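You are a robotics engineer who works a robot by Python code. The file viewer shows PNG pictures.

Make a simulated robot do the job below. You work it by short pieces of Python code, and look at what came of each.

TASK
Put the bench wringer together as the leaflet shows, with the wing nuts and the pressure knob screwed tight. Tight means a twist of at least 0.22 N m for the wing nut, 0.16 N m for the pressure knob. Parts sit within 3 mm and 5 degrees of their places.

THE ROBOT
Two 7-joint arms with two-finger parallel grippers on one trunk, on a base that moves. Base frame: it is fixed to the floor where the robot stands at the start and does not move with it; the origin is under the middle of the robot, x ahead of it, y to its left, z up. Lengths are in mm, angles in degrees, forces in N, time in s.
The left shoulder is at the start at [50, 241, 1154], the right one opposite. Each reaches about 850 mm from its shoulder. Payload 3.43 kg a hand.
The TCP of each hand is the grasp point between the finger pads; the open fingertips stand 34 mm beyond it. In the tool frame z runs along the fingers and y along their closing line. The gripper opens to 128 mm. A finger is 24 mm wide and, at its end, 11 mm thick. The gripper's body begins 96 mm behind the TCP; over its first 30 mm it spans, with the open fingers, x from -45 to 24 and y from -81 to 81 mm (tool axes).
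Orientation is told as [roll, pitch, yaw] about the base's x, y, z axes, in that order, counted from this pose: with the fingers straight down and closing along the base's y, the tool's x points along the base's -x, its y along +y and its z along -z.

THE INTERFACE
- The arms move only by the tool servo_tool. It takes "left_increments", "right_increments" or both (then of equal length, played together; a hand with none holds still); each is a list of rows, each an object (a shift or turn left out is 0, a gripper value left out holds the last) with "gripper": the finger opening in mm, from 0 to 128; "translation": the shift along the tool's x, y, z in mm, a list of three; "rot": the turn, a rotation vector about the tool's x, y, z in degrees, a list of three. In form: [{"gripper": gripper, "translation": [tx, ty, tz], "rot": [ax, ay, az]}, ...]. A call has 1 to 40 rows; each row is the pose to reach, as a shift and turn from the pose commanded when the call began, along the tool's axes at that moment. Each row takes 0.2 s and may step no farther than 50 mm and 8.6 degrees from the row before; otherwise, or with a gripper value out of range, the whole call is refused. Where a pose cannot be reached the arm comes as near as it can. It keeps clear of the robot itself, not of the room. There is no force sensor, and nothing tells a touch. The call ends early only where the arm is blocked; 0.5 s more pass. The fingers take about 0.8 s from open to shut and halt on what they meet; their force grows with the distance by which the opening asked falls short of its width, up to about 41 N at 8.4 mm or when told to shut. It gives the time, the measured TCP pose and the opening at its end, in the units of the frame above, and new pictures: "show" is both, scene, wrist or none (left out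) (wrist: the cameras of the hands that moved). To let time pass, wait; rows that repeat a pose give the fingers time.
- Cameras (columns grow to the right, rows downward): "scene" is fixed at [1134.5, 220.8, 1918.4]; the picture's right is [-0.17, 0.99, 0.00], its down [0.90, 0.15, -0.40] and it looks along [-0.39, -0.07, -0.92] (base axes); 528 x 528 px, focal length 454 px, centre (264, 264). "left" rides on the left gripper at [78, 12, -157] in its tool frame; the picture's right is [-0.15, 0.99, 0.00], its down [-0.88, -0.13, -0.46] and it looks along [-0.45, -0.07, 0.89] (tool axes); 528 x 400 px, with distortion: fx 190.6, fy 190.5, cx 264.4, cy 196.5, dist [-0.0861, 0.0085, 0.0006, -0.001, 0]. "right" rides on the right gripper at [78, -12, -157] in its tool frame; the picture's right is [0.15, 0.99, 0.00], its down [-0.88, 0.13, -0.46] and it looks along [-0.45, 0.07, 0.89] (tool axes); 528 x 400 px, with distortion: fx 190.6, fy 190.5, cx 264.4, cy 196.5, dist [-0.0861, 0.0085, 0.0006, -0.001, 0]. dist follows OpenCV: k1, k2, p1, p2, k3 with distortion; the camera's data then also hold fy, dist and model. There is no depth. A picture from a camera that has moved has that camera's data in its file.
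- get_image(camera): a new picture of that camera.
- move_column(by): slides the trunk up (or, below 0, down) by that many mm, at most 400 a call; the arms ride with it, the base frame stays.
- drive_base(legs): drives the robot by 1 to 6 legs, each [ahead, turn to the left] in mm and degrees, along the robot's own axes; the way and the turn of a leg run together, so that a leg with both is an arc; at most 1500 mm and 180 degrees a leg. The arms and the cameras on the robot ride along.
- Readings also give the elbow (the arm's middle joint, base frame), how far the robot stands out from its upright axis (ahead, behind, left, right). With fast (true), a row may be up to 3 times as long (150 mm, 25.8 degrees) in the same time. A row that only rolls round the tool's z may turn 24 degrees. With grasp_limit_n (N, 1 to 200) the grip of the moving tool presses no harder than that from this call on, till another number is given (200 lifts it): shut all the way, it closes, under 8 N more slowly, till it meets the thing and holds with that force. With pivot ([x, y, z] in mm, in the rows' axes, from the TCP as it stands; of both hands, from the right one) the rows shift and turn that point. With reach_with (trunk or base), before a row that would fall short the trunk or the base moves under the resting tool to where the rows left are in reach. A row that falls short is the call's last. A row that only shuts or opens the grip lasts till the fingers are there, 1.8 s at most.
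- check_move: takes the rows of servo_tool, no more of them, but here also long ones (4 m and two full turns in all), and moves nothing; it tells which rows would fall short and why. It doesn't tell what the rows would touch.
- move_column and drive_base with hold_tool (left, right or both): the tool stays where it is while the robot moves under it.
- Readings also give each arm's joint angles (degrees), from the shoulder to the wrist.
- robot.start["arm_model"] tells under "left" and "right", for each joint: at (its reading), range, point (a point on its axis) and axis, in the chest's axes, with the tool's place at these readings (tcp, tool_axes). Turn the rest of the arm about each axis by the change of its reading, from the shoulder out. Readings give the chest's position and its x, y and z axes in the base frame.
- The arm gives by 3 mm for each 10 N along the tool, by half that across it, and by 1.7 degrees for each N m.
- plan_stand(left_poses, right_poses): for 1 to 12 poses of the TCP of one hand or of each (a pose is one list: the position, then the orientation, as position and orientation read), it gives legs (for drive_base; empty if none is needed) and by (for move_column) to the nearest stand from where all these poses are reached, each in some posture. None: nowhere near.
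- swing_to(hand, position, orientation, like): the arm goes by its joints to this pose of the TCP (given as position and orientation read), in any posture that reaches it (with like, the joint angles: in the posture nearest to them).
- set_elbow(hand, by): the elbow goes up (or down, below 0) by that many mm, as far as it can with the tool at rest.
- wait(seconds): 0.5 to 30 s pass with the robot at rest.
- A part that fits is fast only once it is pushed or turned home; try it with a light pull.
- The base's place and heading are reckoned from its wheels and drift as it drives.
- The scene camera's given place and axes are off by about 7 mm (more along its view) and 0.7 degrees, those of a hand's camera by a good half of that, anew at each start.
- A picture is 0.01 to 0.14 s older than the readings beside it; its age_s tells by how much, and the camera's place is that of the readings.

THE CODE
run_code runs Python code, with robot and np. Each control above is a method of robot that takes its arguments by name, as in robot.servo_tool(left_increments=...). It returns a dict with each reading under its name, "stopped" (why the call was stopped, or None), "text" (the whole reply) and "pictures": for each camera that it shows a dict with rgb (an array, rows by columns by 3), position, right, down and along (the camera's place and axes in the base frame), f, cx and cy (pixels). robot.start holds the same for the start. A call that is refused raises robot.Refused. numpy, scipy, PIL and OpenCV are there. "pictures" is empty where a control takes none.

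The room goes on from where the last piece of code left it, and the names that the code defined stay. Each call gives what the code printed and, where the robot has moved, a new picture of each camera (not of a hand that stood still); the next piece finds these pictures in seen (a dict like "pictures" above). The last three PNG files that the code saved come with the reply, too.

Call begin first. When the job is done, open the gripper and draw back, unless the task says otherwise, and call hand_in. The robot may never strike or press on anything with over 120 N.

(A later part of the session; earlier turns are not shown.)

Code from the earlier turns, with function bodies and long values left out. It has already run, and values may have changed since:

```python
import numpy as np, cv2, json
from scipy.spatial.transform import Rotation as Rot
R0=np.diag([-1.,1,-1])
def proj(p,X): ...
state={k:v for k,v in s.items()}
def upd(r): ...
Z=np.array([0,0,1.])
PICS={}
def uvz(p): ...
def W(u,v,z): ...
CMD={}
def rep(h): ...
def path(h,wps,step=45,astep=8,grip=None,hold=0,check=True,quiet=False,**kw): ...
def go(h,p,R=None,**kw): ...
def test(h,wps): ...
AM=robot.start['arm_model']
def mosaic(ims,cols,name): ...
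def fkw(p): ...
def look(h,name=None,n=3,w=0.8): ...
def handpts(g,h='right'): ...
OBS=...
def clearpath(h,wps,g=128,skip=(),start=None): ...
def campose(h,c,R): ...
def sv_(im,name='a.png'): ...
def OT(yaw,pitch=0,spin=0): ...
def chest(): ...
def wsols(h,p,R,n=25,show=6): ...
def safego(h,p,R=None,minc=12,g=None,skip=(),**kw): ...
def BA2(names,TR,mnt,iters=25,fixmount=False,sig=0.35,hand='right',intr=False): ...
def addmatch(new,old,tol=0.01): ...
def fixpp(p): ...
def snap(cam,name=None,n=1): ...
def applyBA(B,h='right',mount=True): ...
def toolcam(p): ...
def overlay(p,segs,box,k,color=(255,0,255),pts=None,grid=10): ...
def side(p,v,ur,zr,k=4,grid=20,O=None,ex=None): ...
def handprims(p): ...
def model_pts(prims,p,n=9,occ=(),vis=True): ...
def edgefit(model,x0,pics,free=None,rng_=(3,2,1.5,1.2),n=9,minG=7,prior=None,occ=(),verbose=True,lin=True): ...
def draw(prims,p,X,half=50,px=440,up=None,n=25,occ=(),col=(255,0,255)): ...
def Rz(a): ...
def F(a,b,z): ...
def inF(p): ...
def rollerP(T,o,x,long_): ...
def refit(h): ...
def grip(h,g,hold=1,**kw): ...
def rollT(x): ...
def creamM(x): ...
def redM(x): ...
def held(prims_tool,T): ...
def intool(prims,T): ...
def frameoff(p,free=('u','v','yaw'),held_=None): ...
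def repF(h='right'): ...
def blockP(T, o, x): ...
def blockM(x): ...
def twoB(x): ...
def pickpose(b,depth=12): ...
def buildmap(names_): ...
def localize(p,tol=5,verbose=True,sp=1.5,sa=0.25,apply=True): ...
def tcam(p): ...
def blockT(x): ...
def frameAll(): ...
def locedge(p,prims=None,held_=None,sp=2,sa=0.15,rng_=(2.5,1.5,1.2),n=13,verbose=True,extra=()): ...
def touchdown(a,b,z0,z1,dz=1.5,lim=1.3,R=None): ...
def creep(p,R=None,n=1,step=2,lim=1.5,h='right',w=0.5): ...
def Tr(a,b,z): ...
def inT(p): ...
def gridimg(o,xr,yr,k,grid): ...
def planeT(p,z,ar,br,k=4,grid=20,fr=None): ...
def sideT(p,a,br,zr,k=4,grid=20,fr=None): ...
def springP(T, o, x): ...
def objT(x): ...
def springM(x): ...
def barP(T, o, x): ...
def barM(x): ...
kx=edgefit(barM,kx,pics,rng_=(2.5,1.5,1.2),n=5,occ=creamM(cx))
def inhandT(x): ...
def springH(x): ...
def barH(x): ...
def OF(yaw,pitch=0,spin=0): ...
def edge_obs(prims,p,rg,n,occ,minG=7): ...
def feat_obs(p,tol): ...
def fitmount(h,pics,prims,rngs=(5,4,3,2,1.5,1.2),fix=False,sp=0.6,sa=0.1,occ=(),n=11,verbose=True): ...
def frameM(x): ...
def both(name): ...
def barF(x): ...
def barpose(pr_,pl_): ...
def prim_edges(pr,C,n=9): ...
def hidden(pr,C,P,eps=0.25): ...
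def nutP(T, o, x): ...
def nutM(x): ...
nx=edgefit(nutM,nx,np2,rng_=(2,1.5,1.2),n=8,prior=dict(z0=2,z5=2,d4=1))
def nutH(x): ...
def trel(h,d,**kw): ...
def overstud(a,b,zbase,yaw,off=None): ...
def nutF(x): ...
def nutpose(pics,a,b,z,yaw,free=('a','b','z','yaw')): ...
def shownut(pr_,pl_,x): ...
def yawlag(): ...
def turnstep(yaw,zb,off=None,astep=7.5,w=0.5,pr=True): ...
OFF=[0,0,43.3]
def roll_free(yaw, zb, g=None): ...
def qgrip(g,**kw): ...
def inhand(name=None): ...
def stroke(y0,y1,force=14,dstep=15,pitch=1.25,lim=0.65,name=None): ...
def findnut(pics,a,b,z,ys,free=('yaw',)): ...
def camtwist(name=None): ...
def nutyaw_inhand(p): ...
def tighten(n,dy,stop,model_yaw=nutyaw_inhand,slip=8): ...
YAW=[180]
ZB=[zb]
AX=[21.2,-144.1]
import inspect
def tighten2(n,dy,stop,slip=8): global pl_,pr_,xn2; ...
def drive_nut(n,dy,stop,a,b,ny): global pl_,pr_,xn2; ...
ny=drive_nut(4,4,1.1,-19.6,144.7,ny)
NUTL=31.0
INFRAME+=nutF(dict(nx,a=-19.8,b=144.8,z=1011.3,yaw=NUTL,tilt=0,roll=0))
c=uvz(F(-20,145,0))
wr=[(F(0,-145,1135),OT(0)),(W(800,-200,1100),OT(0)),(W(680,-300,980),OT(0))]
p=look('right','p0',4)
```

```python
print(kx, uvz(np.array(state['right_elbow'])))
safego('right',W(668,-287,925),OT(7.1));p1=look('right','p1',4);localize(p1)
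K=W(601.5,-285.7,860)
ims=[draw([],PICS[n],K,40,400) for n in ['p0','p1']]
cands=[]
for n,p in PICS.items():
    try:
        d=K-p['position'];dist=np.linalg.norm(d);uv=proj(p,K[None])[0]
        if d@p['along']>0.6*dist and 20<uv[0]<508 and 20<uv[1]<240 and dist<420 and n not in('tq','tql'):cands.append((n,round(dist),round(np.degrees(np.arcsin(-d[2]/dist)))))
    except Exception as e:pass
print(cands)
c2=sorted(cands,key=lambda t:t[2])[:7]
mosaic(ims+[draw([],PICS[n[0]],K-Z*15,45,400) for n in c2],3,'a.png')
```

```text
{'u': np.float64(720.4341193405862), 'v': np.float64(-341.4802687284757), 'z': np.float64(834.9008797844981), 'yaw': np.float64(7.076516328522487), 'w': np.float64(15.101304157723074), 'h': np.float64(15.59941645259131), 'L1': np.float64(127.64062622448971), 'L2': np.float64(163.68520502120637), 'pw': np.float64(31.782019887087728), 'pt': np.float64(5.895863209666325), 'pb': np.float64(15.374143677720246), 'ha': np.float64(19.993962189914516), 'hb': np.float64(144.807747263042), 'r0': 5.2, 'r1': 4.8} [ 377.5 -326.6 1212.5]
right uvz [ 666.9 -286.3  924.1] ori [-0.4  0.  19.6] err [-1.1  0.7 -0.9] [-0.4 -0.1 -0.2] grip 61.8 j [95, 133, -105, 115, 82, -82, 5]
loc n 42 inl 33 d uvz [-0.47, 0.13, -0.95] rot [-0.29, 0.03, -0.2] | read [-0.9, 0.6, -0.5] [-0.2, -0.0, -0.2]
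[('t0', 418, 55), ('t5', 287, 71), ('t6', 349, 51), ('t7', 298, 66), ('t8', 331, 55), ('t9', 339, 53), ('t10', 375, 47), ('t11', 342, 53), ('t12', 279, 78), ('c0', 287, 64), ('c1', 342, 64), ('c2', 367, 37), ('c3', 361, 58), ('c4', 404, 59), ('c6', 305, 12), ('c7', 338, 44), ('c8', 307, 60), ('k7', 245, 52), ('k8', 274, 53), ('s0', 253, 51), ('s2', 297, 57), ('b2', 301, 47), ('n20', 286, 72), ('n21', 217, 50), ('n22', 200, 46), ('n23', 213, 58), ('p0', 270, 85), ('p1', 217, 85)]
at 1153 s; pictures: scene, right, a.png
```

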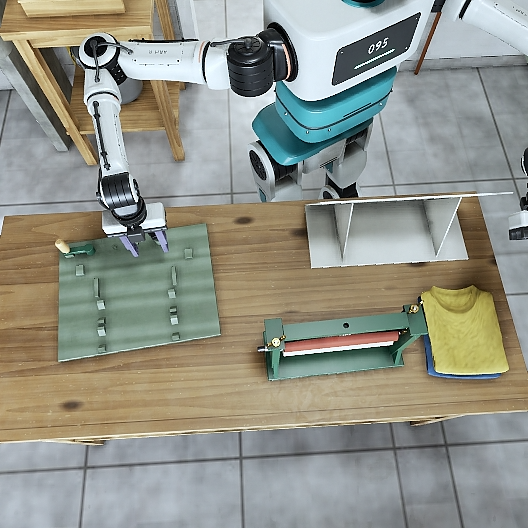

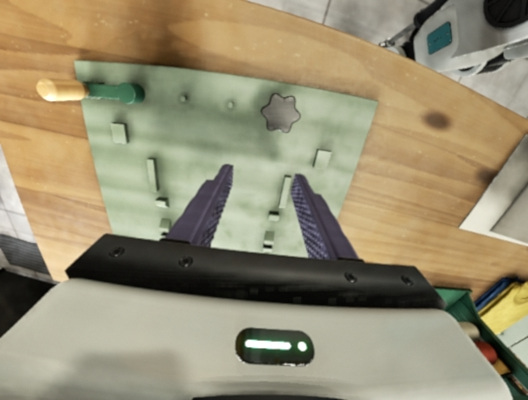

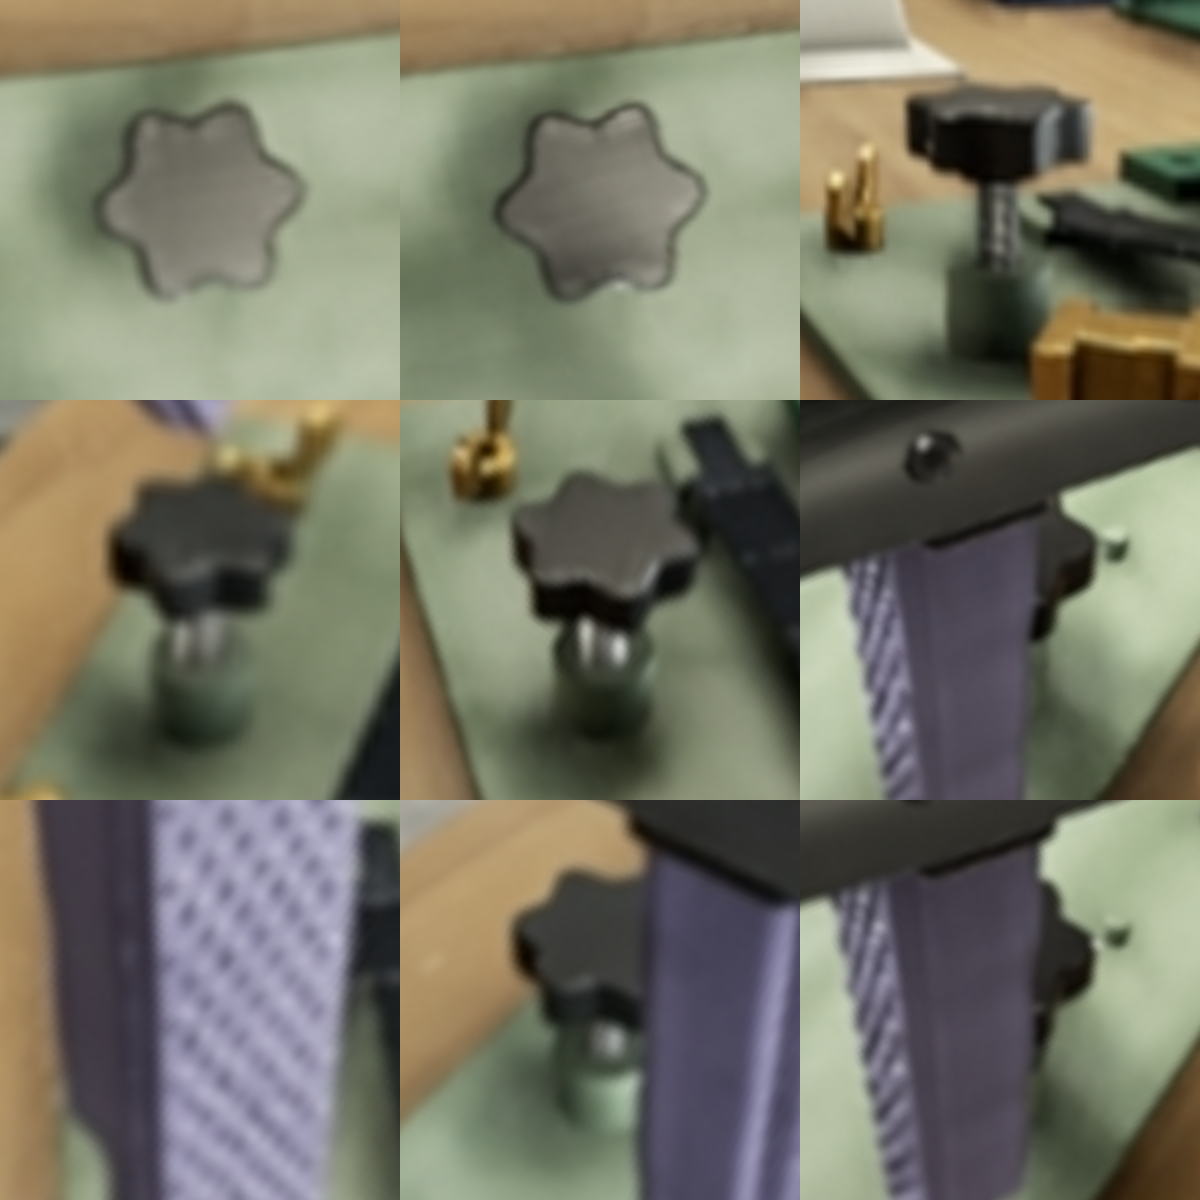

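```python
def knobP(T,o,x):
    # o = middle of the head's top; a lobe lies along local +y
    th=np.radians(np.arange(0,360,7.5));r=x['r0']+x['ra']*np.cos(6*(th-np.pi/2))+x['rb']*np.cos(12*(th-np.pi/2))
    Vv=np.stack([r*np.cos(th),r*np.sin(th)],1)
    return [('prism',T,o,Vv,-x['th'],0),('cyl',T,o,x['r0']-x['ra']-0.8,-x['th']+.3,-.3,),('cyl',T,o,x['rs'],-x['L'],-x['th'])]
_pe_old=prim_edges
def prim_edges(pr,C,n=9):
    if pr[0]=='prism' and len(pr[3])>20:
        P,D,ok=_pe_old(pr,C,2)
        return P,D,ok
    if pr[0]=='cyl' and len(pr)>6 and pr[6]=='occ':
        P,D,ok=_pe_old(pr[:6],C,4);return P,D,ok&False
    return _pe_old(pr,C,n)
_hd_old=hidden
def hidden(pr,C,P,eps=0.25):
    if pr[0]=='cyl' and len(pr)>6:return _hd_old(pr[:6],C,P,eps)
    if pr[0]=='prism' and len(pr[3])>20:
        T,o,Vv,z0,z1=pr[1:6];out=np.zeros(len(P),bool)
        for k in range(3):
            idx=[(12+8*k+j)%48 for j in(-2,-1,0,1,2)]+[(36+8*k+j)%48 for j in(-2,-1,0,1,2)]
            out|=_hd_old(('prism',T,o,Vv[idx],z0,z1),C,P,eps+.3)
        return out
    return _hd_old(pr,C,P,eps)
def knobP(T,o,x):
    th=np.radians(np.arange(0,360,7.5));r=x['r0']+x['ra']*np.cos(6*(th-np.pi/2))+x['rb']*np.cos(12*(th-np.pi/2))
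    Vv=np.stack([r*np.cos(th),r*np.sin(th)],1)
    return [('prism',T,o,Vv,-x['th'],0),('cyl',T,o,x['r0']-x['ra']-0.5,-x['th']+.2,-.2,'occ'),('cyl',T,o,x['rs'],-x['L'],-x['th'])]
def knobW(x):
    T,o=objT(x);return knobP(T,o,x)+[('cyl',np.eye(3),W(x['u'],x['v'],0),x['hr'],809,x['hz'])]
qx=dict(u=601.5,v=-285.7,z=867,yaw=7.1,tilt=0,roll=0,r0=18.5,ra=2.2,rb=0.3,th=14,rs=5,L=56,hr=11,hz=830)
KP=[PICS[n] for n in ['p0','p1','c6','c7','c2','t8','k7','s0','t5','c0']]
qx=edgefit(knobW,qx,KP,free=['u','v','z','yaw','r0','ra','rb','th','rs','hr','hz'],rng_=(2,1.5,1.2),n=10)
mosaic([draw(knobW(qx),p,K-Z*15,45,400,n=12) for p in KP[:9]],3,'a.png')
```

```text
n 1358 med 0.26 u=601.97(0.04), v=-285.83(0.05), z=866.58(0.09), yaw=7.42(0.22), r0=18.34(0.04), ra=2.19(0.05), rb=0.11(0.06), th=11.36(0.13), rs=5.47(0.18), hr=11.63(0.09), hz=829.15(0.38)
at 1153 s; pictures: a.png
```

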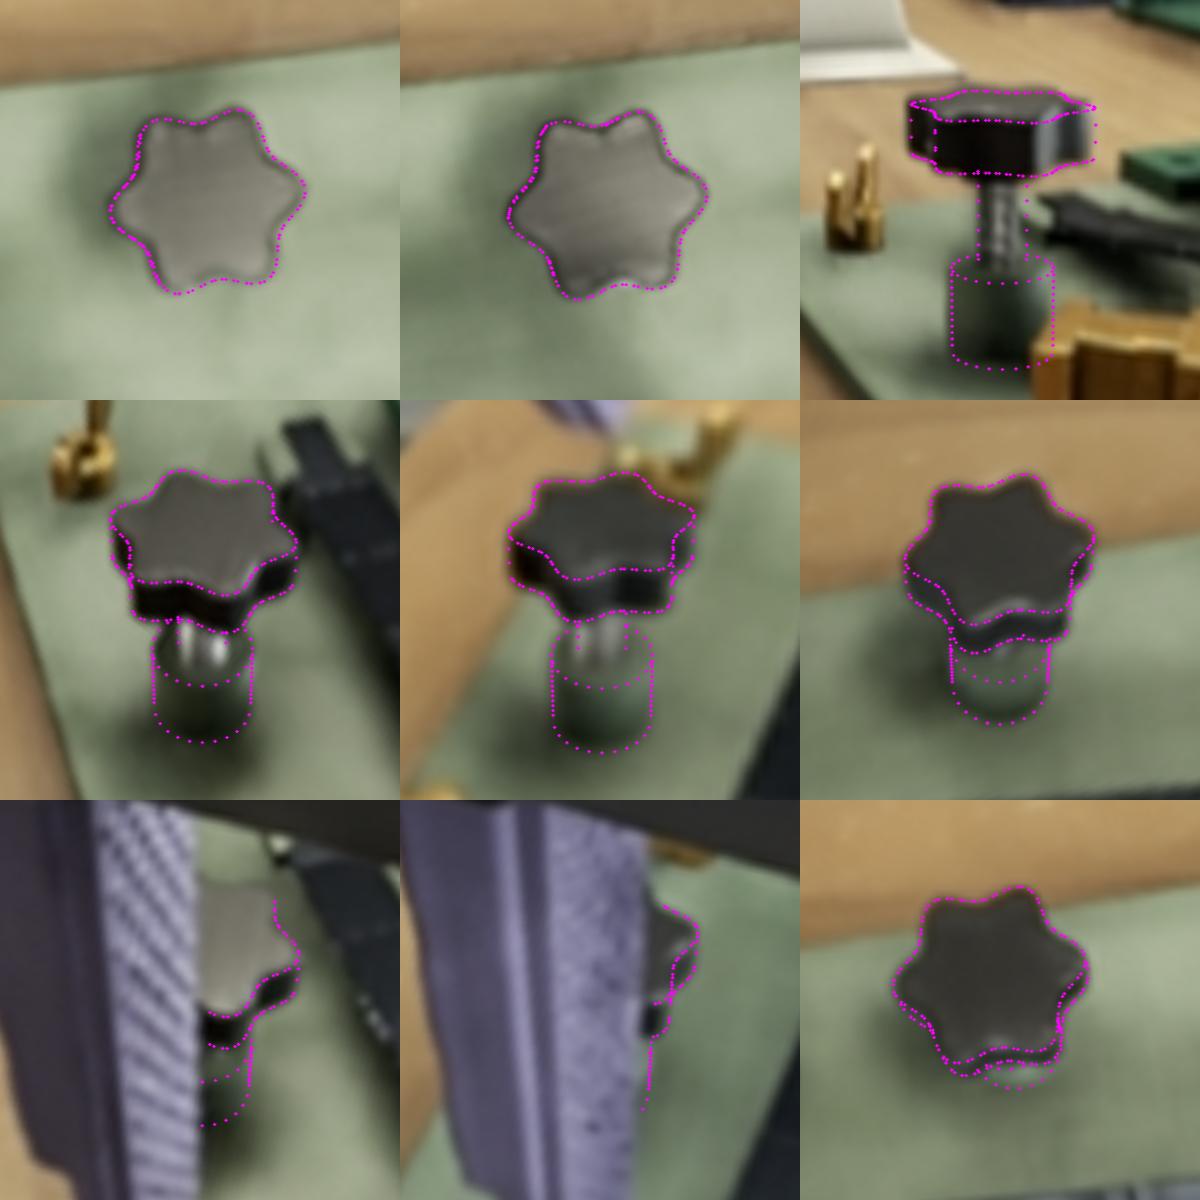

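```python
for y in(37.4,-22.6):
    w=[(W(640,-286,935),OT(y)),(W(602,-285.8,925),OT(y)),(W(602,-285.8,882),OT(y)),(W(602,-285.8,960),OT(y))]
    print(y,test('right',w),clearpath('right',w,60,skip=('knob',)))
def knobH(x):return knobP(R0@Rot.from_euler('xyz',[x['rx'],x['ry'],x['yaw']],degrees=True).as_matrix(),np.array([x['x'],x['y'],x['z']]),x)
print(R0)
```

```text
37.4 every row is in reach [(69, 'tray'), (69, 'tray'), (26, 'tray'), (26, 'tray')]
-22.6 every row is in reach [(69, 'tray'), (69, 'tray'), (26, 'tray'), (26, 'tray')]
[[-1.  0.  0.]
 [ 0.  1.  0.]
 [ 0.  0. -1.]]
at 1153 s; pictures: scene
```

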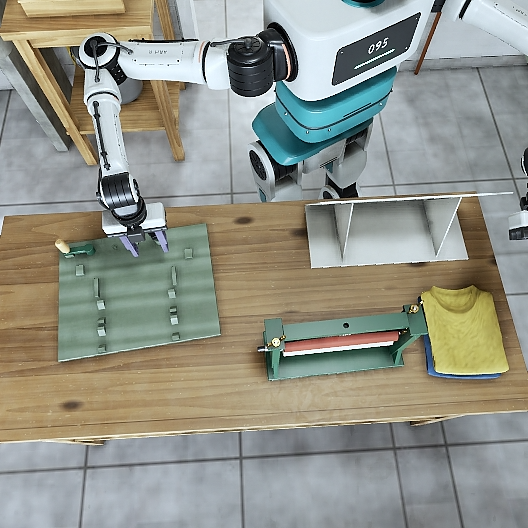

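```python
path('right',[(W(640,-286,935),OT(37.4)),(W(602,-285.8,925),OT(37.4))],grip=56,step=25)
go('right',W(602,-285.8,883),None,step=12)
p=look('right','p2',4);localize(p)
qh0=dict(qx,x=0,y=0,z=16,rx=0,ry=0,yaw=-30)
qh=edgefit(knobH,qh0,[tcam(p)],free=['x','y','z','yaw'],rng_=(3,2,1.5,1),n=10)
print('expected',p['T'][1].T@(W(qx['u'],qx['v'],qx['z'])-p['T'][0]))
sv_(draw(knobH(qh),tcam(p),np.array([0,0,22.]),45,600,up=np.array([1.,0,0])),'a.png')
```

```text
right uvz [ 601.3 -284.7  923.9] ori [-0.2 -0.4 50. ] err [-0.7  1.1 -1.1] [ 0.2 -0.4 -0.1] grip 56.0 j [88, 146, -102, 125, 84, -78, -29]
right uvz [ 601.1 -287.3  881.4] ori [-0.2 -0.2 49.9] err [-0.9 -1.5 -1.6] [ 0.  -0.3 -0.2] grip 56.0 j [85, 141, -112, 121, 80, -66, -27]
loc n 4 inl 3 d uvz [1.22, 2.57, -2.38] rot [-0.42, -0.0, -0.65] | read [-0.7, -1.2, -1.2] [-0.0, -0.3, -0.2]
n 136 med 0.23 x=-0.52(0.25), y=0.07(0.09), z=14.42(0.57), yaw=-31.50(0.46)
expected [ 2.5 -1.2 14.1]
at 1156 s; pictures: scene, right, a.png
```

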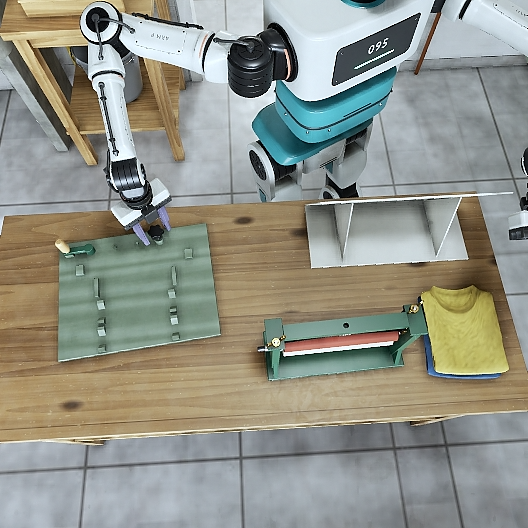

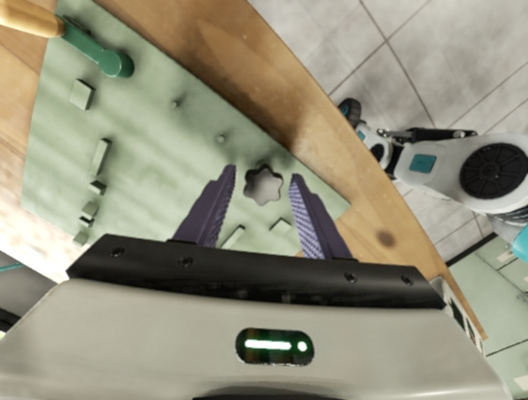

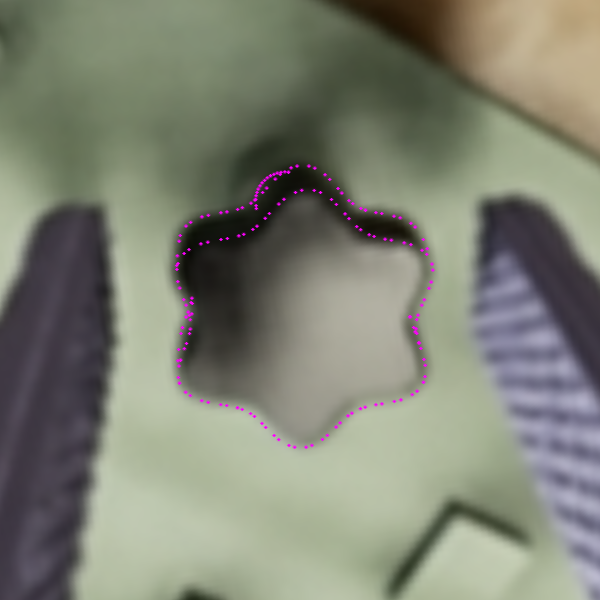

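```python
print(qgrip(44));print(qgrip(0,grasp_limit_n=25))
p=look('right','p3',4);qh=edgefit(knobH,qh,[tcam(p)],free=['x','y','z','yaw'],rng_=(2,1.5,1),n=10)
p0_=CMD['right'][0].copy()
for dz in(4,10,18,30,60):
    go('right',p0_+Z*dz,None,step=4 if dz<40 else 12)
p=look('right','p4',4);qh=edgefit(knobH,qh,[tcam(p)],free=['x','y','z','yaw'],rng_=(2,1.5,1),n=10)
sv_(draw(knobH(qh),tcam(p),np.array([0,0,30.]),45,600,up=np.array([1.,0,0])),'a.png')
```

```text
44.0
36.5
n 130 med 0.36 x=-1.76(0.37), y=-0.27(0.13), z=17.01(0.90), yaw=-32.31(0.60)
right uvz [ 602.7 -286.3  883.4] ori [-0.1 -0.2 49.9] err [ 0.7 -0.5 -3.6] [ 0.1 -0.2 -0.2] grip 36.5 j [83, 141, -112, 121, 80, -65, -27]
right uvz [ 601.7 -286.6  890.1] ori [-0.1 -0.2 50. ] err [-0.3 -0.8 -2.9] [ 0.1 -0.2 -0.1] grip 36.5 j [79, 140, -110, 122, 83, -62, -26]
right uvz [ 602.1 -286.1  899.2] ori [-0.1 -0.3 49.9] err [ 0.1 -0.3 -1.8] [ 0.2 -0.3 -0.2] grip 36.5 j [78, 140, -108, 122, 84, -63, -27]
right uvz [ 601.  -286.1  910.7] ori [-0.1 -0.3 50. ] err [-1.  -0.3 -2.3] [ 0.2 -0.3 -0.1] grip 36.5 j [77, 141, -106, 123, 85, -64, -27]
right uvz [ 602.2 -285.6  942.2] ori [-0.1 -0.2 50. ] err [ 0.2  0.2 -0.8] [ 0.1 -0.2 -0.1] grip 36.5 j [76, 144, -99, 125, 90, -68, -29]
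n 125 med 0.26 x=-3.47(0.31), y=-0.43(0.11), z=21.72(0.80), yaw=-30.28(0.52)
at 1165 s; pictures: scene, right, a.png
```

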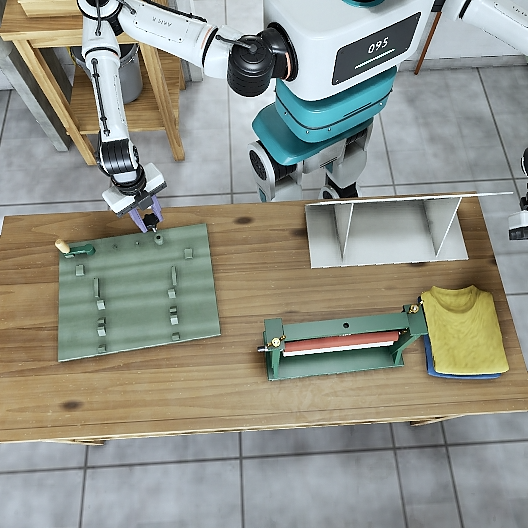

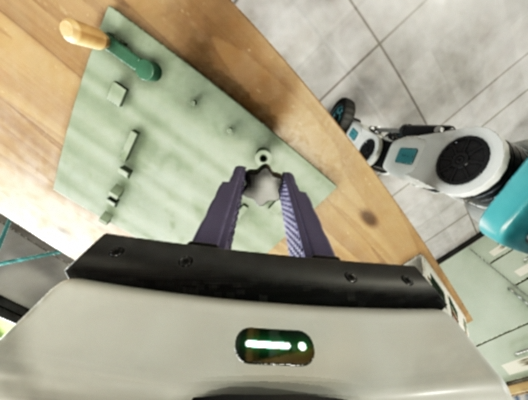

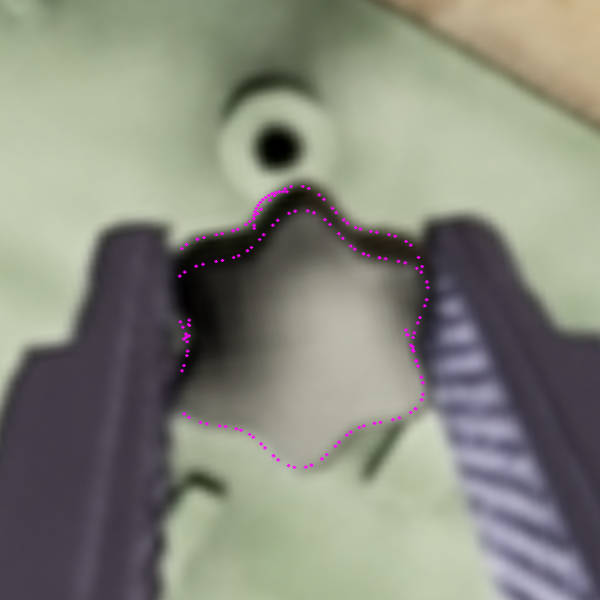

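```python
OBS.pop('knob',None);OBS['holder']=((589,615),(-299,-273),(800,831))
wr=[(W(680,-295,990),OT(20)),(W(800,-200,1130),OT(10)),(F(0,-145,1160),OF(0)),(F(0,0,1150),OF(0))]
print(clearpath('right',wr,40),test('right',wr))
path('right',wr)
pL,RL=campose('left',F(-145,205,1098),OF(-22,-70));print(inF(pL))
wl=[(F(5,250,1140),OF(-10,-70)),(pL,RL)]
print(clearpath('left',wl,0),test('left',wl))
P=pL+handpts(0,'left')@RL.T;q=np.array([inF(x) for x in P]);rad=np.hypot(q[:,0],q[:,1])
for z0 in range(1060,1300,30):
    m=(q[:,2]>z0)&(q[:,2]<=z0+30)
    if m.any():print(z0,round(rad[m].min()))
```

```text
[(78, 'holder'), (132, 'holder'), (83, 'nutR'), (84, 'nutR')] every row is in reach
right uvz [ 913.8  151.7 1148.1] ori [ 0.   0.1 16.2] err [-0.9  1.4 -1.9] [-0.   0.1 -0. ] grip 36.5 j [-52, 147, 46, 65, 127, -88, 43]
[  10.1  131.8 1117. ]
[(40, 'lf2'), (36, 'lf2')] every row is in reach
1060 231
1090 114
1120 115
1150 128
1180 123
1210 191
1240 245
at 1170 s; pictures: scene, right
```

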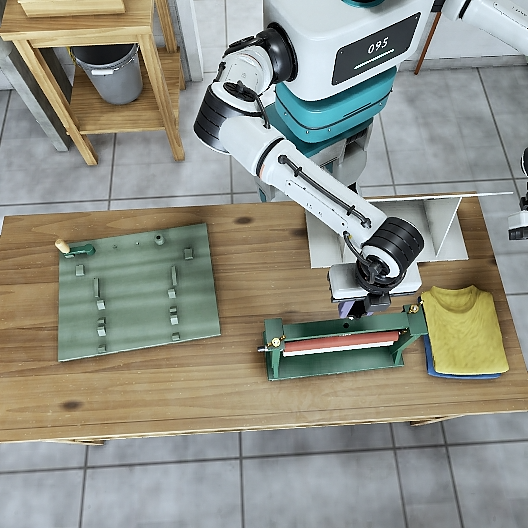

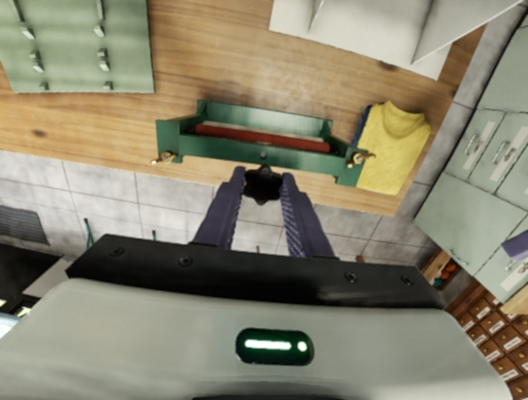

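```python
print(AM['right']['range'],uvz(np.array(state['right_elbow'])),chest()[0])
wsols('right',F(0,0,1075),OF(0))
print(test('right',[(F(0,0,1100),OF(0)),(F(0,0,1060),OF(0)),(F(0,0,1060),OF(100)),(F(0,0,1060),OF(0)),(F(0,0,1060),OF(-100))]))
path('left',wl)
```

```text
[[-66.0, 170.0], [-23.0, 147.0], [-147.0, 147.0], [2.0, 144.0], [-164.0, 164.0], [-115.0, 115.0], [-172.0, 172.0]] [ 696.   -59.8 1383. ] [ 228.4  220.8 1229.3]
27 [112, 41, -113, 70, -72, 88, -129] elbow [ 723.  -81. 1313.]
21 [105, 43, -100, 70, -80, 94, -128] elbow [ 729.  -85. 1288.]
18 [100, 43, -92, 70, -85, 97, -128] elbow [ 732.  -85. 1271.]
8 [87, 42, -69, 70, -99, 107, -128] elbow [ 736.  -75. 1224.]
7 [87, 41, -68, 71, 81, -108, 52] elbow [ 736.  -75. 1222.]
6 [85, 41, -65, 71, 79, -109, 52] elbow [ 737.  -73. 1217.]
every row is in reach
left uvz [ 913.   281.8 1117.4] ori [  0.2 -70.   -5.6] err [-3.7 -0.7  0.4] [ 0.1 -0.   0.4] grip 0.1 j [83, 3, -86, 76, 34, -34, 52]
at 1172 s; pictures: scene, left
```

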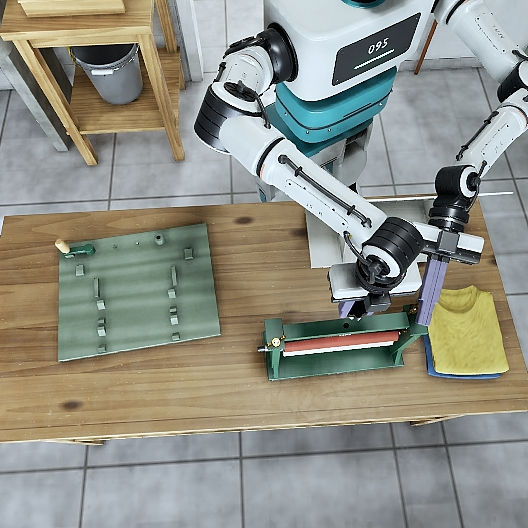

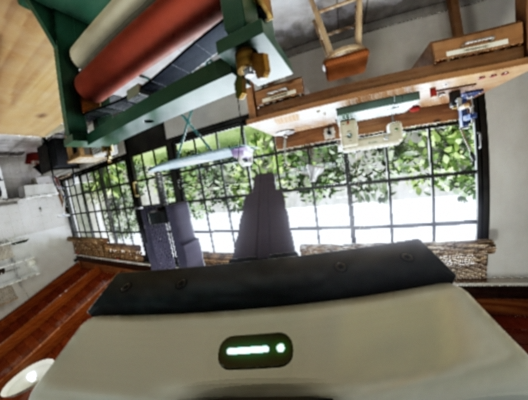

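```python
r=upd(robot.servo_tool(right_increments=[{'rot':[0,0,-125*i/7]} for i in range(1,8)]));CMD['right']=(F(0,0,1150),OF(125));rep('right')
go('right',F(0,0,1110),None,step=15)
HELD=knobH(dict(qh,x=-1.5,z=16))
pr_,pl_=both('p5')
def knobHW(x):return held(knobH(x),pr_['T'])
qh=edgefit(knobHW,dict(qh,x=-1.5,z=16,L=56),[pr_,pl_],free=['x','y','z','yaw','rx','ry'],rng_=(3,2,1.5,1),n=12,prior={'rx':3,'ry':3})
def showknob():
    X=pr_['T'][0]+pr_['T'][1]@np.array([0,0,50.])
    mosaic([draw(frameAll()+knobHW(qh),pr_,X,55,560,n=16),draw(frameAll()+knobHW(qh),pl_,X,55,560,n=16),draw([],pr_,X,55,560),draw([],pl_,X,55,560)],2,'a.png')
showknob()
```

```text
right uvz [ 914.1  152.1 1147.9] ori [  0.3   0.  140.9] err [-0.6  1.7 -2.1] [-0.2  0.2 -0.3] grip 36.5 j [-58, 143, 60, 64, 116, -94, -78]
right uvz [ 914.5  150.5 1107.8] ori [  0.2   0.2 141.4] err [-0.2  0.2 -2.2] [-0.3 -0.   0.2] grip 36.5 j [-60, 142, 59, 68, 115, -88, -77]
TCP abz [0.03, -0.58, 1109.75] dev [0.03, -0.58, -0.25] [-0.01, 0.16, 0.01] edges 579 feats 53
TCP abz [9.16, 130.2, 1117.19] dev [-0.92, -1.57, 0.18] [0.01, 0.12, 0.09] edges 723 feats 9
n 240 med 0.2 x=-0.33(0.11), y=-0.44(0.09), z=15.61(0.07), yaw=-30.18(0.53), rx=0.95(0.21), ry=-0.22(0.27)
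at 1176 s; pictures: scene, right, a.png
```

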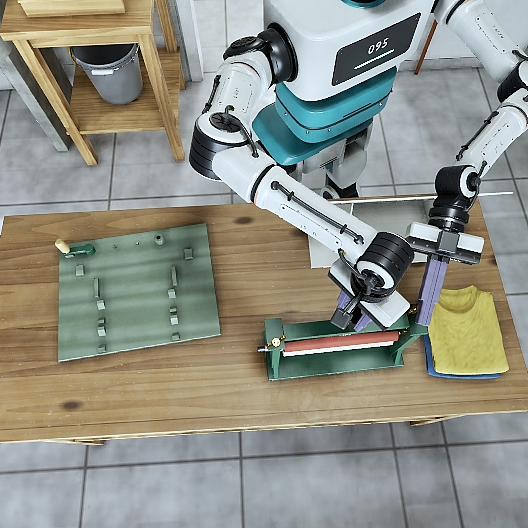

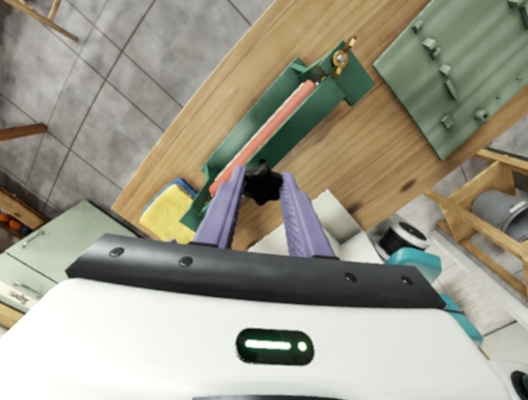

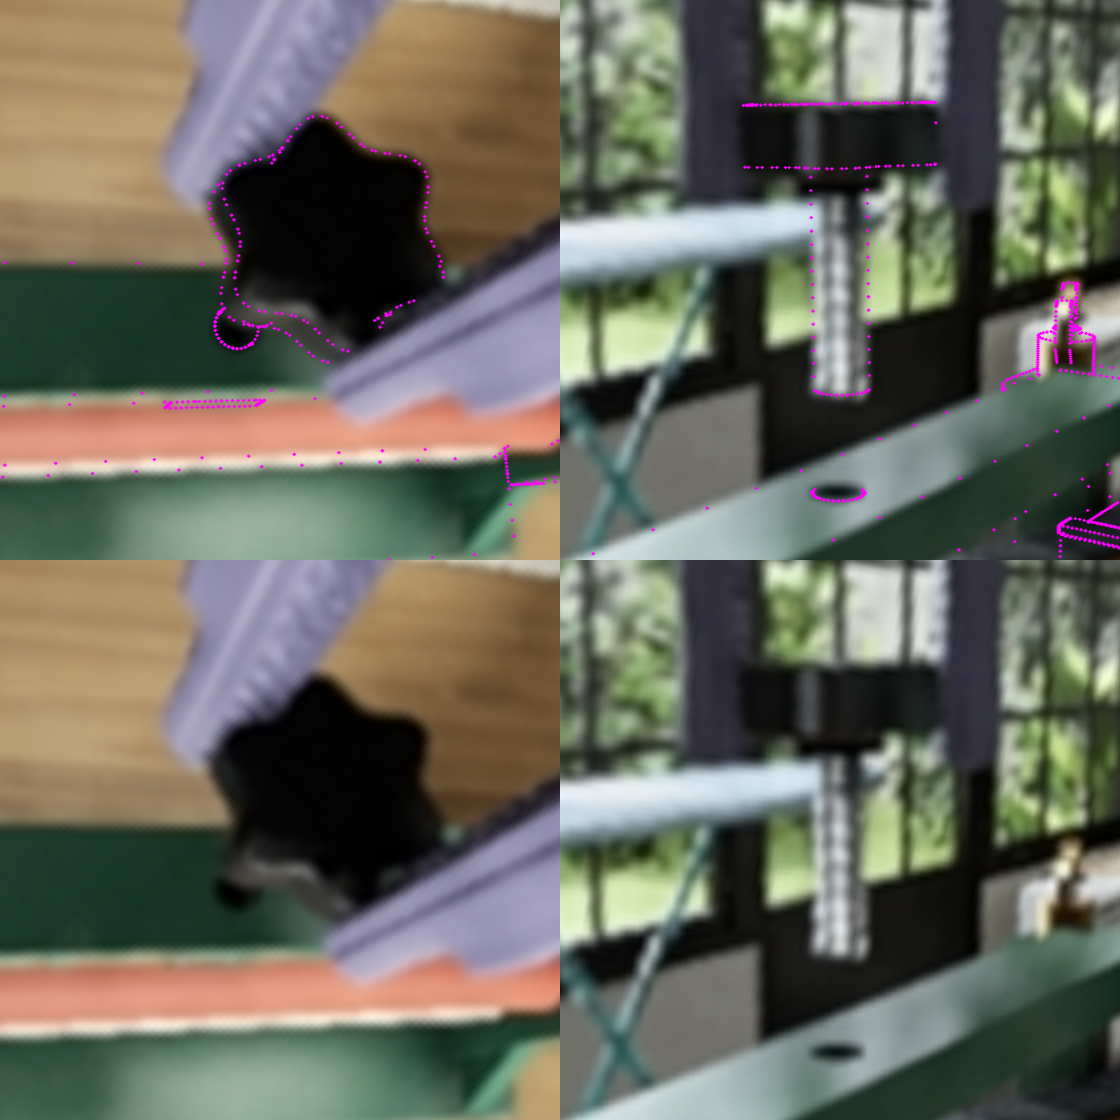

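```python
def rollz(d):
    n=int(np.ceil(abs(d)/20));r=upd(robot.servo_tool(right_increments=[{'rot':[0,0,-d*i/n]} for i in range(1,n+1)]))
    assert not r['stopped'] and 'short' not in r['text'],r['text']
    p,R=CMD['right'];CMD['right']=(p,R@Rot.from_euler('z',-d,degrees=True).as_matrix())
def intoolcam(p,T):
    P,R=T;q=dict(p);q['position']=R.T@(p['position']-P)
    for k in('right','down','along'):q[k]=R.T@p[k]
    q['occ']=handprims(dict(hand='right',istool=True,grip=state['right_gripper_width']));q.pop('hand',None);return q
KV=[tcam(pr_),intoolcam(pl_,pr_['T'])]
go('right',F(0,0,1098),None,step=10);rollz(80);rep('right')
HELD=knobH(qh);pr_,pl_=both('p6');KV+=[tcam(pr_),intoolcam(pl_,pr_['T'])]
qh=edgefit(knobH,dict(qh,L=57,rs=5),KV,free=['x','y','z','yaw','rx','ry','L','rs'],rng_=(2,1.5,1),n=16,prior={'rx':3,'ry':3})
showknob()
def ktip(x):
    pr=knobH(x)[0];return pr[2]+pr[1]@np.array([0,0,-x['L']])
print('tip in tool',ktip(qh),'tip abz',inF(pr_['T'][0]+pr_['T'][1]@ktip(qh)))
```

```text
right uvz [ 915.6  151.8 1095.3] ori [  0.2   0.2 141.4] err [ 0.9  1.5 -2.7] [-0.3 -0.   0.2] grip 36.5 j [-62, 141, 59, 69, 115, -87, -77]
right uvz [ 915.7  151.5 1095.2] ori [   0.4    0.2 -138.7] err [ 1.   1.1 -2.8] [-0.2 -0.4  0.1] grip 36.5 j [-64, 140, 64, 70, 111, -89, -155]
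TCP abz [0.05, -0.76, 1096.77] dev [0.05, -0.76, -1.23] [-0.18, -0.08, -0.23] edges 826 feats 27
TCP abz [9.14, 130.21, 1117.16] dev [-0.94, -1.56, 0.14] [0.0, 0.1, 0.09] edges 717 feats 10
n 402 med 0.23 x=-0.34(0.08), y=-0.44(0.08), z=15.64(0.07), yaw=-30.26(0.41), rx=0.89(0.17), ry=-0.06(0.19), L=56.00(0.24), rs=5.32(0.09)
tip in tool [-0.8  0.3 71.6] tip abz [  -0.5   -1.6 1025.1]
at 1179 s; pictures: scene, right, a.png
```

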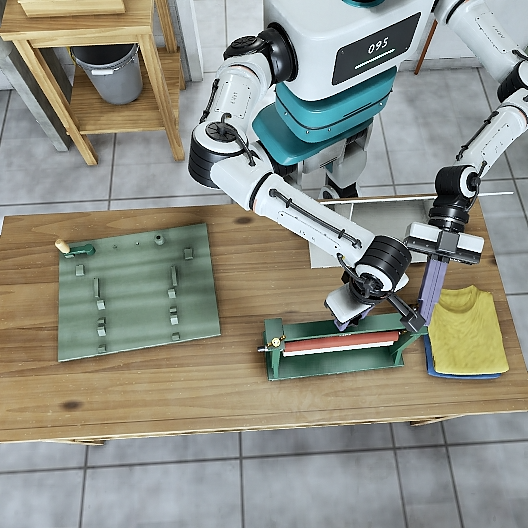

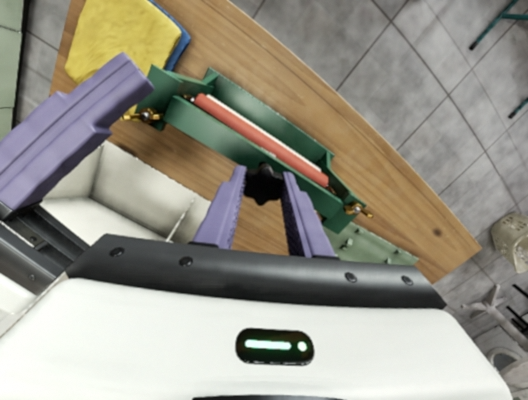

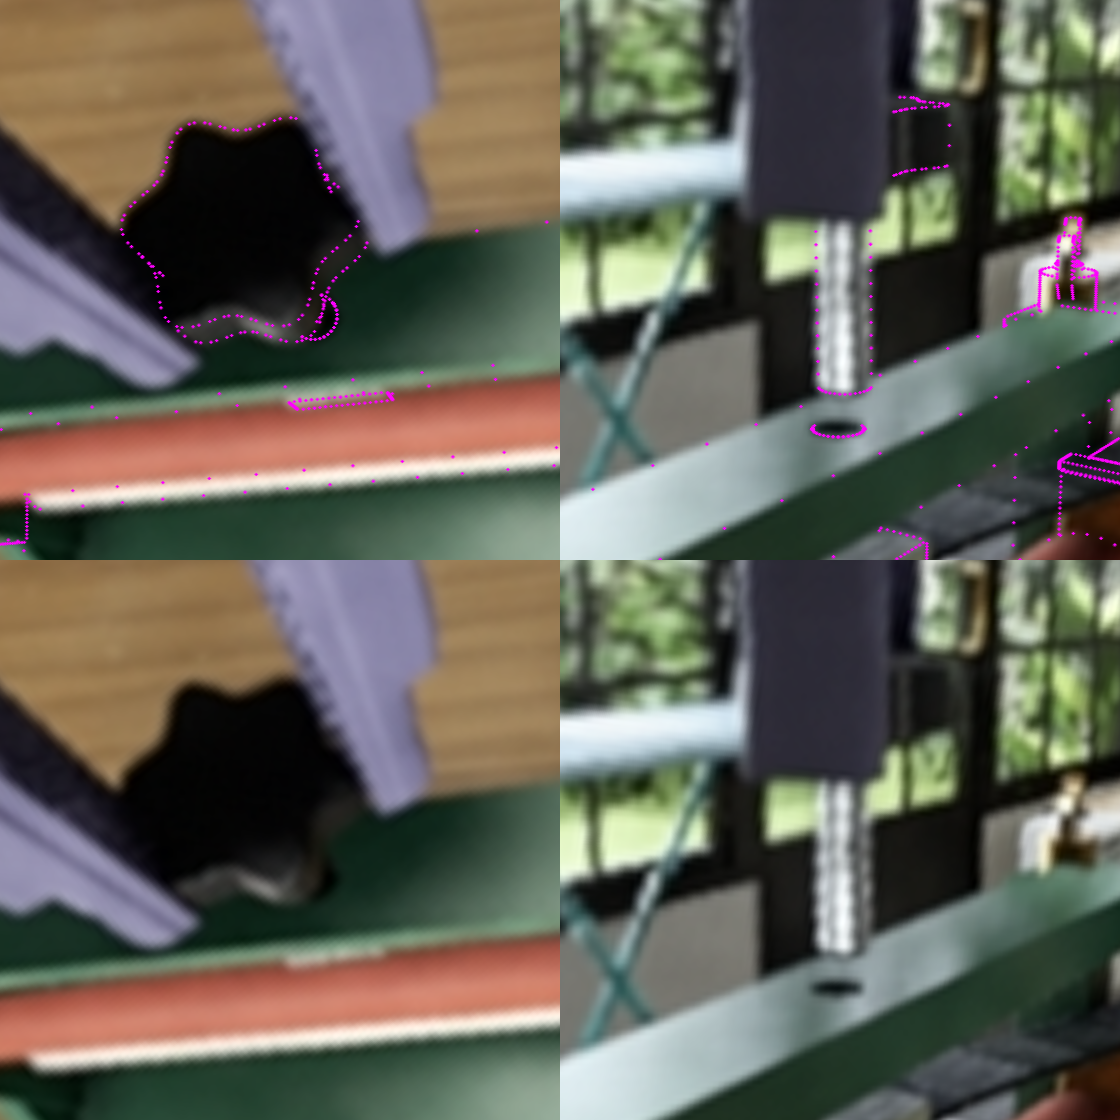

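```python
OFF[:]=list(ktip(qh));YAW[0]=205
AX[:]=[0,0.8]
def kstate(name,show=True):
    global pr_,pl_,qh
    pr_,pl_=both(name)
    x=edgefit(knobHW,qh,[pr_,pl_],free=['x','y','z','yaw','rx','ry'],rng_=(1.5,1),n=16,prior={'rx':0.7,'ry':0.7,'x':0.7})
    pr=knobHW(x)[0];tip=pr[2]+pr[1]@np.array([0,0,-x['L']])
    print('tip abz',np.round(inF(tip),2),'head',np.round(inF(pr[2]),2))
    if show:
        X=F(0,0,inF(tip)[2]+22)
        mosaic([draw(frameAll()+knobHW(x),pr_,X,50,560,n=16),draw(frameAll()+knobHW(x),pl_,X,50,560,n=16),draw([],pr_,X,50,560),draw([],pl_,X,50,560)],2,'a.png')
    return x
go('right',*overstud(*AX,1020.5,YAW[0],OFF),step=3);ZB[0]=1020.5
x=kstate('p7')
```

```text
right uvz [ 916.1  152.4 1089.2] ori [   0.4    0.1 -138.9] err [ 0.9  0.6 -2.9] [-0.2 -0.3 -0.1] grip 36.5 j [-65, 140, 64, 70, 111, -88, -155]
TCP abz [1.38, 0.7, 1091.43] dev [0.75, -0.7, -0.7] [-0.16, -0.08, -0.17] edges 735 feats 33
TCP abz [9.11, 130.22, 1117.23] dev [-0.97, -1.54, 0.21] [0.01, 0.11, 0.1] edges 715 feats 7
n 150 med 0.22 x=-0.67(0.11), y=-0.66(0.15), z=16.22(0.13), yaw=-29.71(0.58), rx=2.73(0.50), ry=1.79(0.41)
tip abz [   2.1   -2.  1019.3] head [   0.5    1.  1075.2]
at 1181 s; pictures: scene, right, a.png
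```

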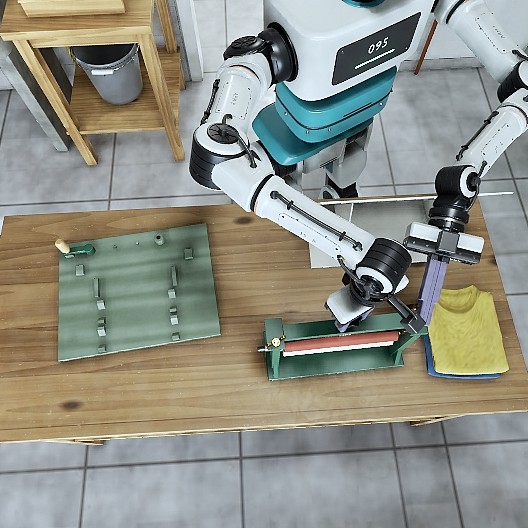

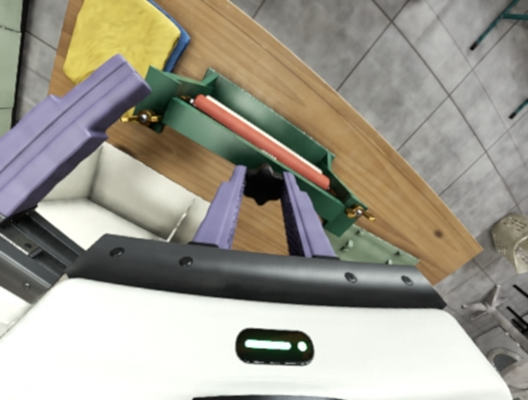

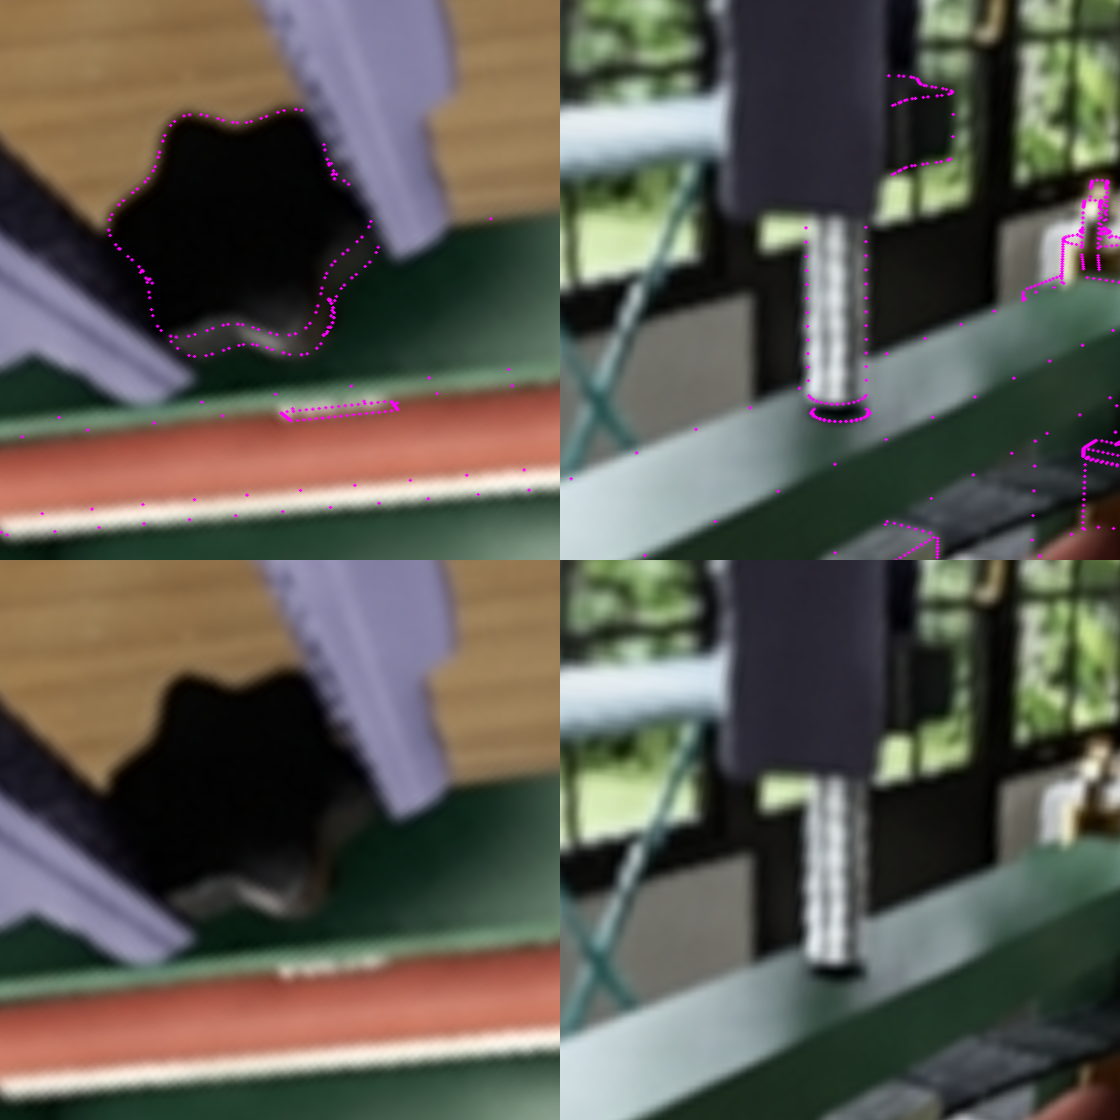

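```python
print(inF(pr_['T'][0]+pr_['T'][1]@ktip(qh)))
AX[:]=[-0.4,0.6]
z=1020.5
while z>1003:
    z-=1.5;go('right',*overstud(*AX,z,YAW[0],OFF),step=1,quiet=True);upd(robot.wait(seconds=0.5));l=repF();ZB[0]=z
    if l[2]>0.3 or np.abs(l[:2]).max()>3:break
x=kstate('p8')
```

```text
[   0.8   -0.1 1019.8]
abz [   0.2    1.2 1090.6] lag [-0.6  1.1 -1.9] rot [-0.3 -0.3 -0.1] grip 36.5
abz [   0.2    1.2 1089.1] lag [ 0.4  0.4 -2.9] rot [-0.3 -0.3 -0.1] grip 36.5
abz [   0.2    1.2 1087.6] lag [-0.4  0.1 -2.7] rot [-0.3 -0.3 -0.1] grip 36.5
abz [   0.2    1.2 1086.1] lag [ 0.6  0.8 -3.8] rot [-0.3 -0.3 -0.1] grip 36.5
abz [   0.2    1.2 1084.6] lag [ 0.6  0.9 -2.5] rot [-0.3 -0.3 -0.1] grip 36.5
abz [   0.2    1.2 1083.1] lag [ 1.1  0.7 -2.3] rot [-0.3 -0.3 -0.1] grip 36.5
abz [   0.2    1.2 1081.6] lag [ 0.3 -0.7 -1.4] rot [-0.3 -0.3 -0.1] grip 36.5
abz [   0.2    1.2 1080.1] lag [-0.6  0.6 -2.3] rot [-0.3 -0.3 -0.1] grip 36.5
abz [   0.2    1.2 1078.6] lag [ 1.   0.7 -2.6] rot [-0.3 -0.3 -0.1] grip 36.5
abz [   0.2    1.2 1077.1] lag [-1.3 -0.6 -1.5] rot [-0.3 -0.3 -0.1] grip 36.5
abz [   0.2    1.2 1075.6] lag [-0.6  1.  -1.9] rot [-0.3 -0.3 -0.1] grip 36.5
abz [   0.2    1.2 1074.1] lag [-1.   0.3 -1. ] rot [-0.3 -0.3 -0.1] grip 36.5
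TCP abz [0.47, 0.42, 1073.49] dev [0.23, -0.79, -0.64] [-0.19, -0.14, -0.25] edges 772 feats 25
TCP abz [9.23, 130.14, 1117.11] dev [-0.86, -1.63, 0.1] [0.01, 0.1, 0.1] edges 675 feats 6
n 117 med 0.19 x=-0.24(0.13), y=-0.27(0.16), z=15.61(0.18), yaw=-30.17(0.64), rx=1.01(0.57), ry=0.12(0.51)
tip abz [   0.3   -0.7 1001.9] head [   0.2    0.5 1057.9]
at 1195 s; pictures: scene, right, a.png
```

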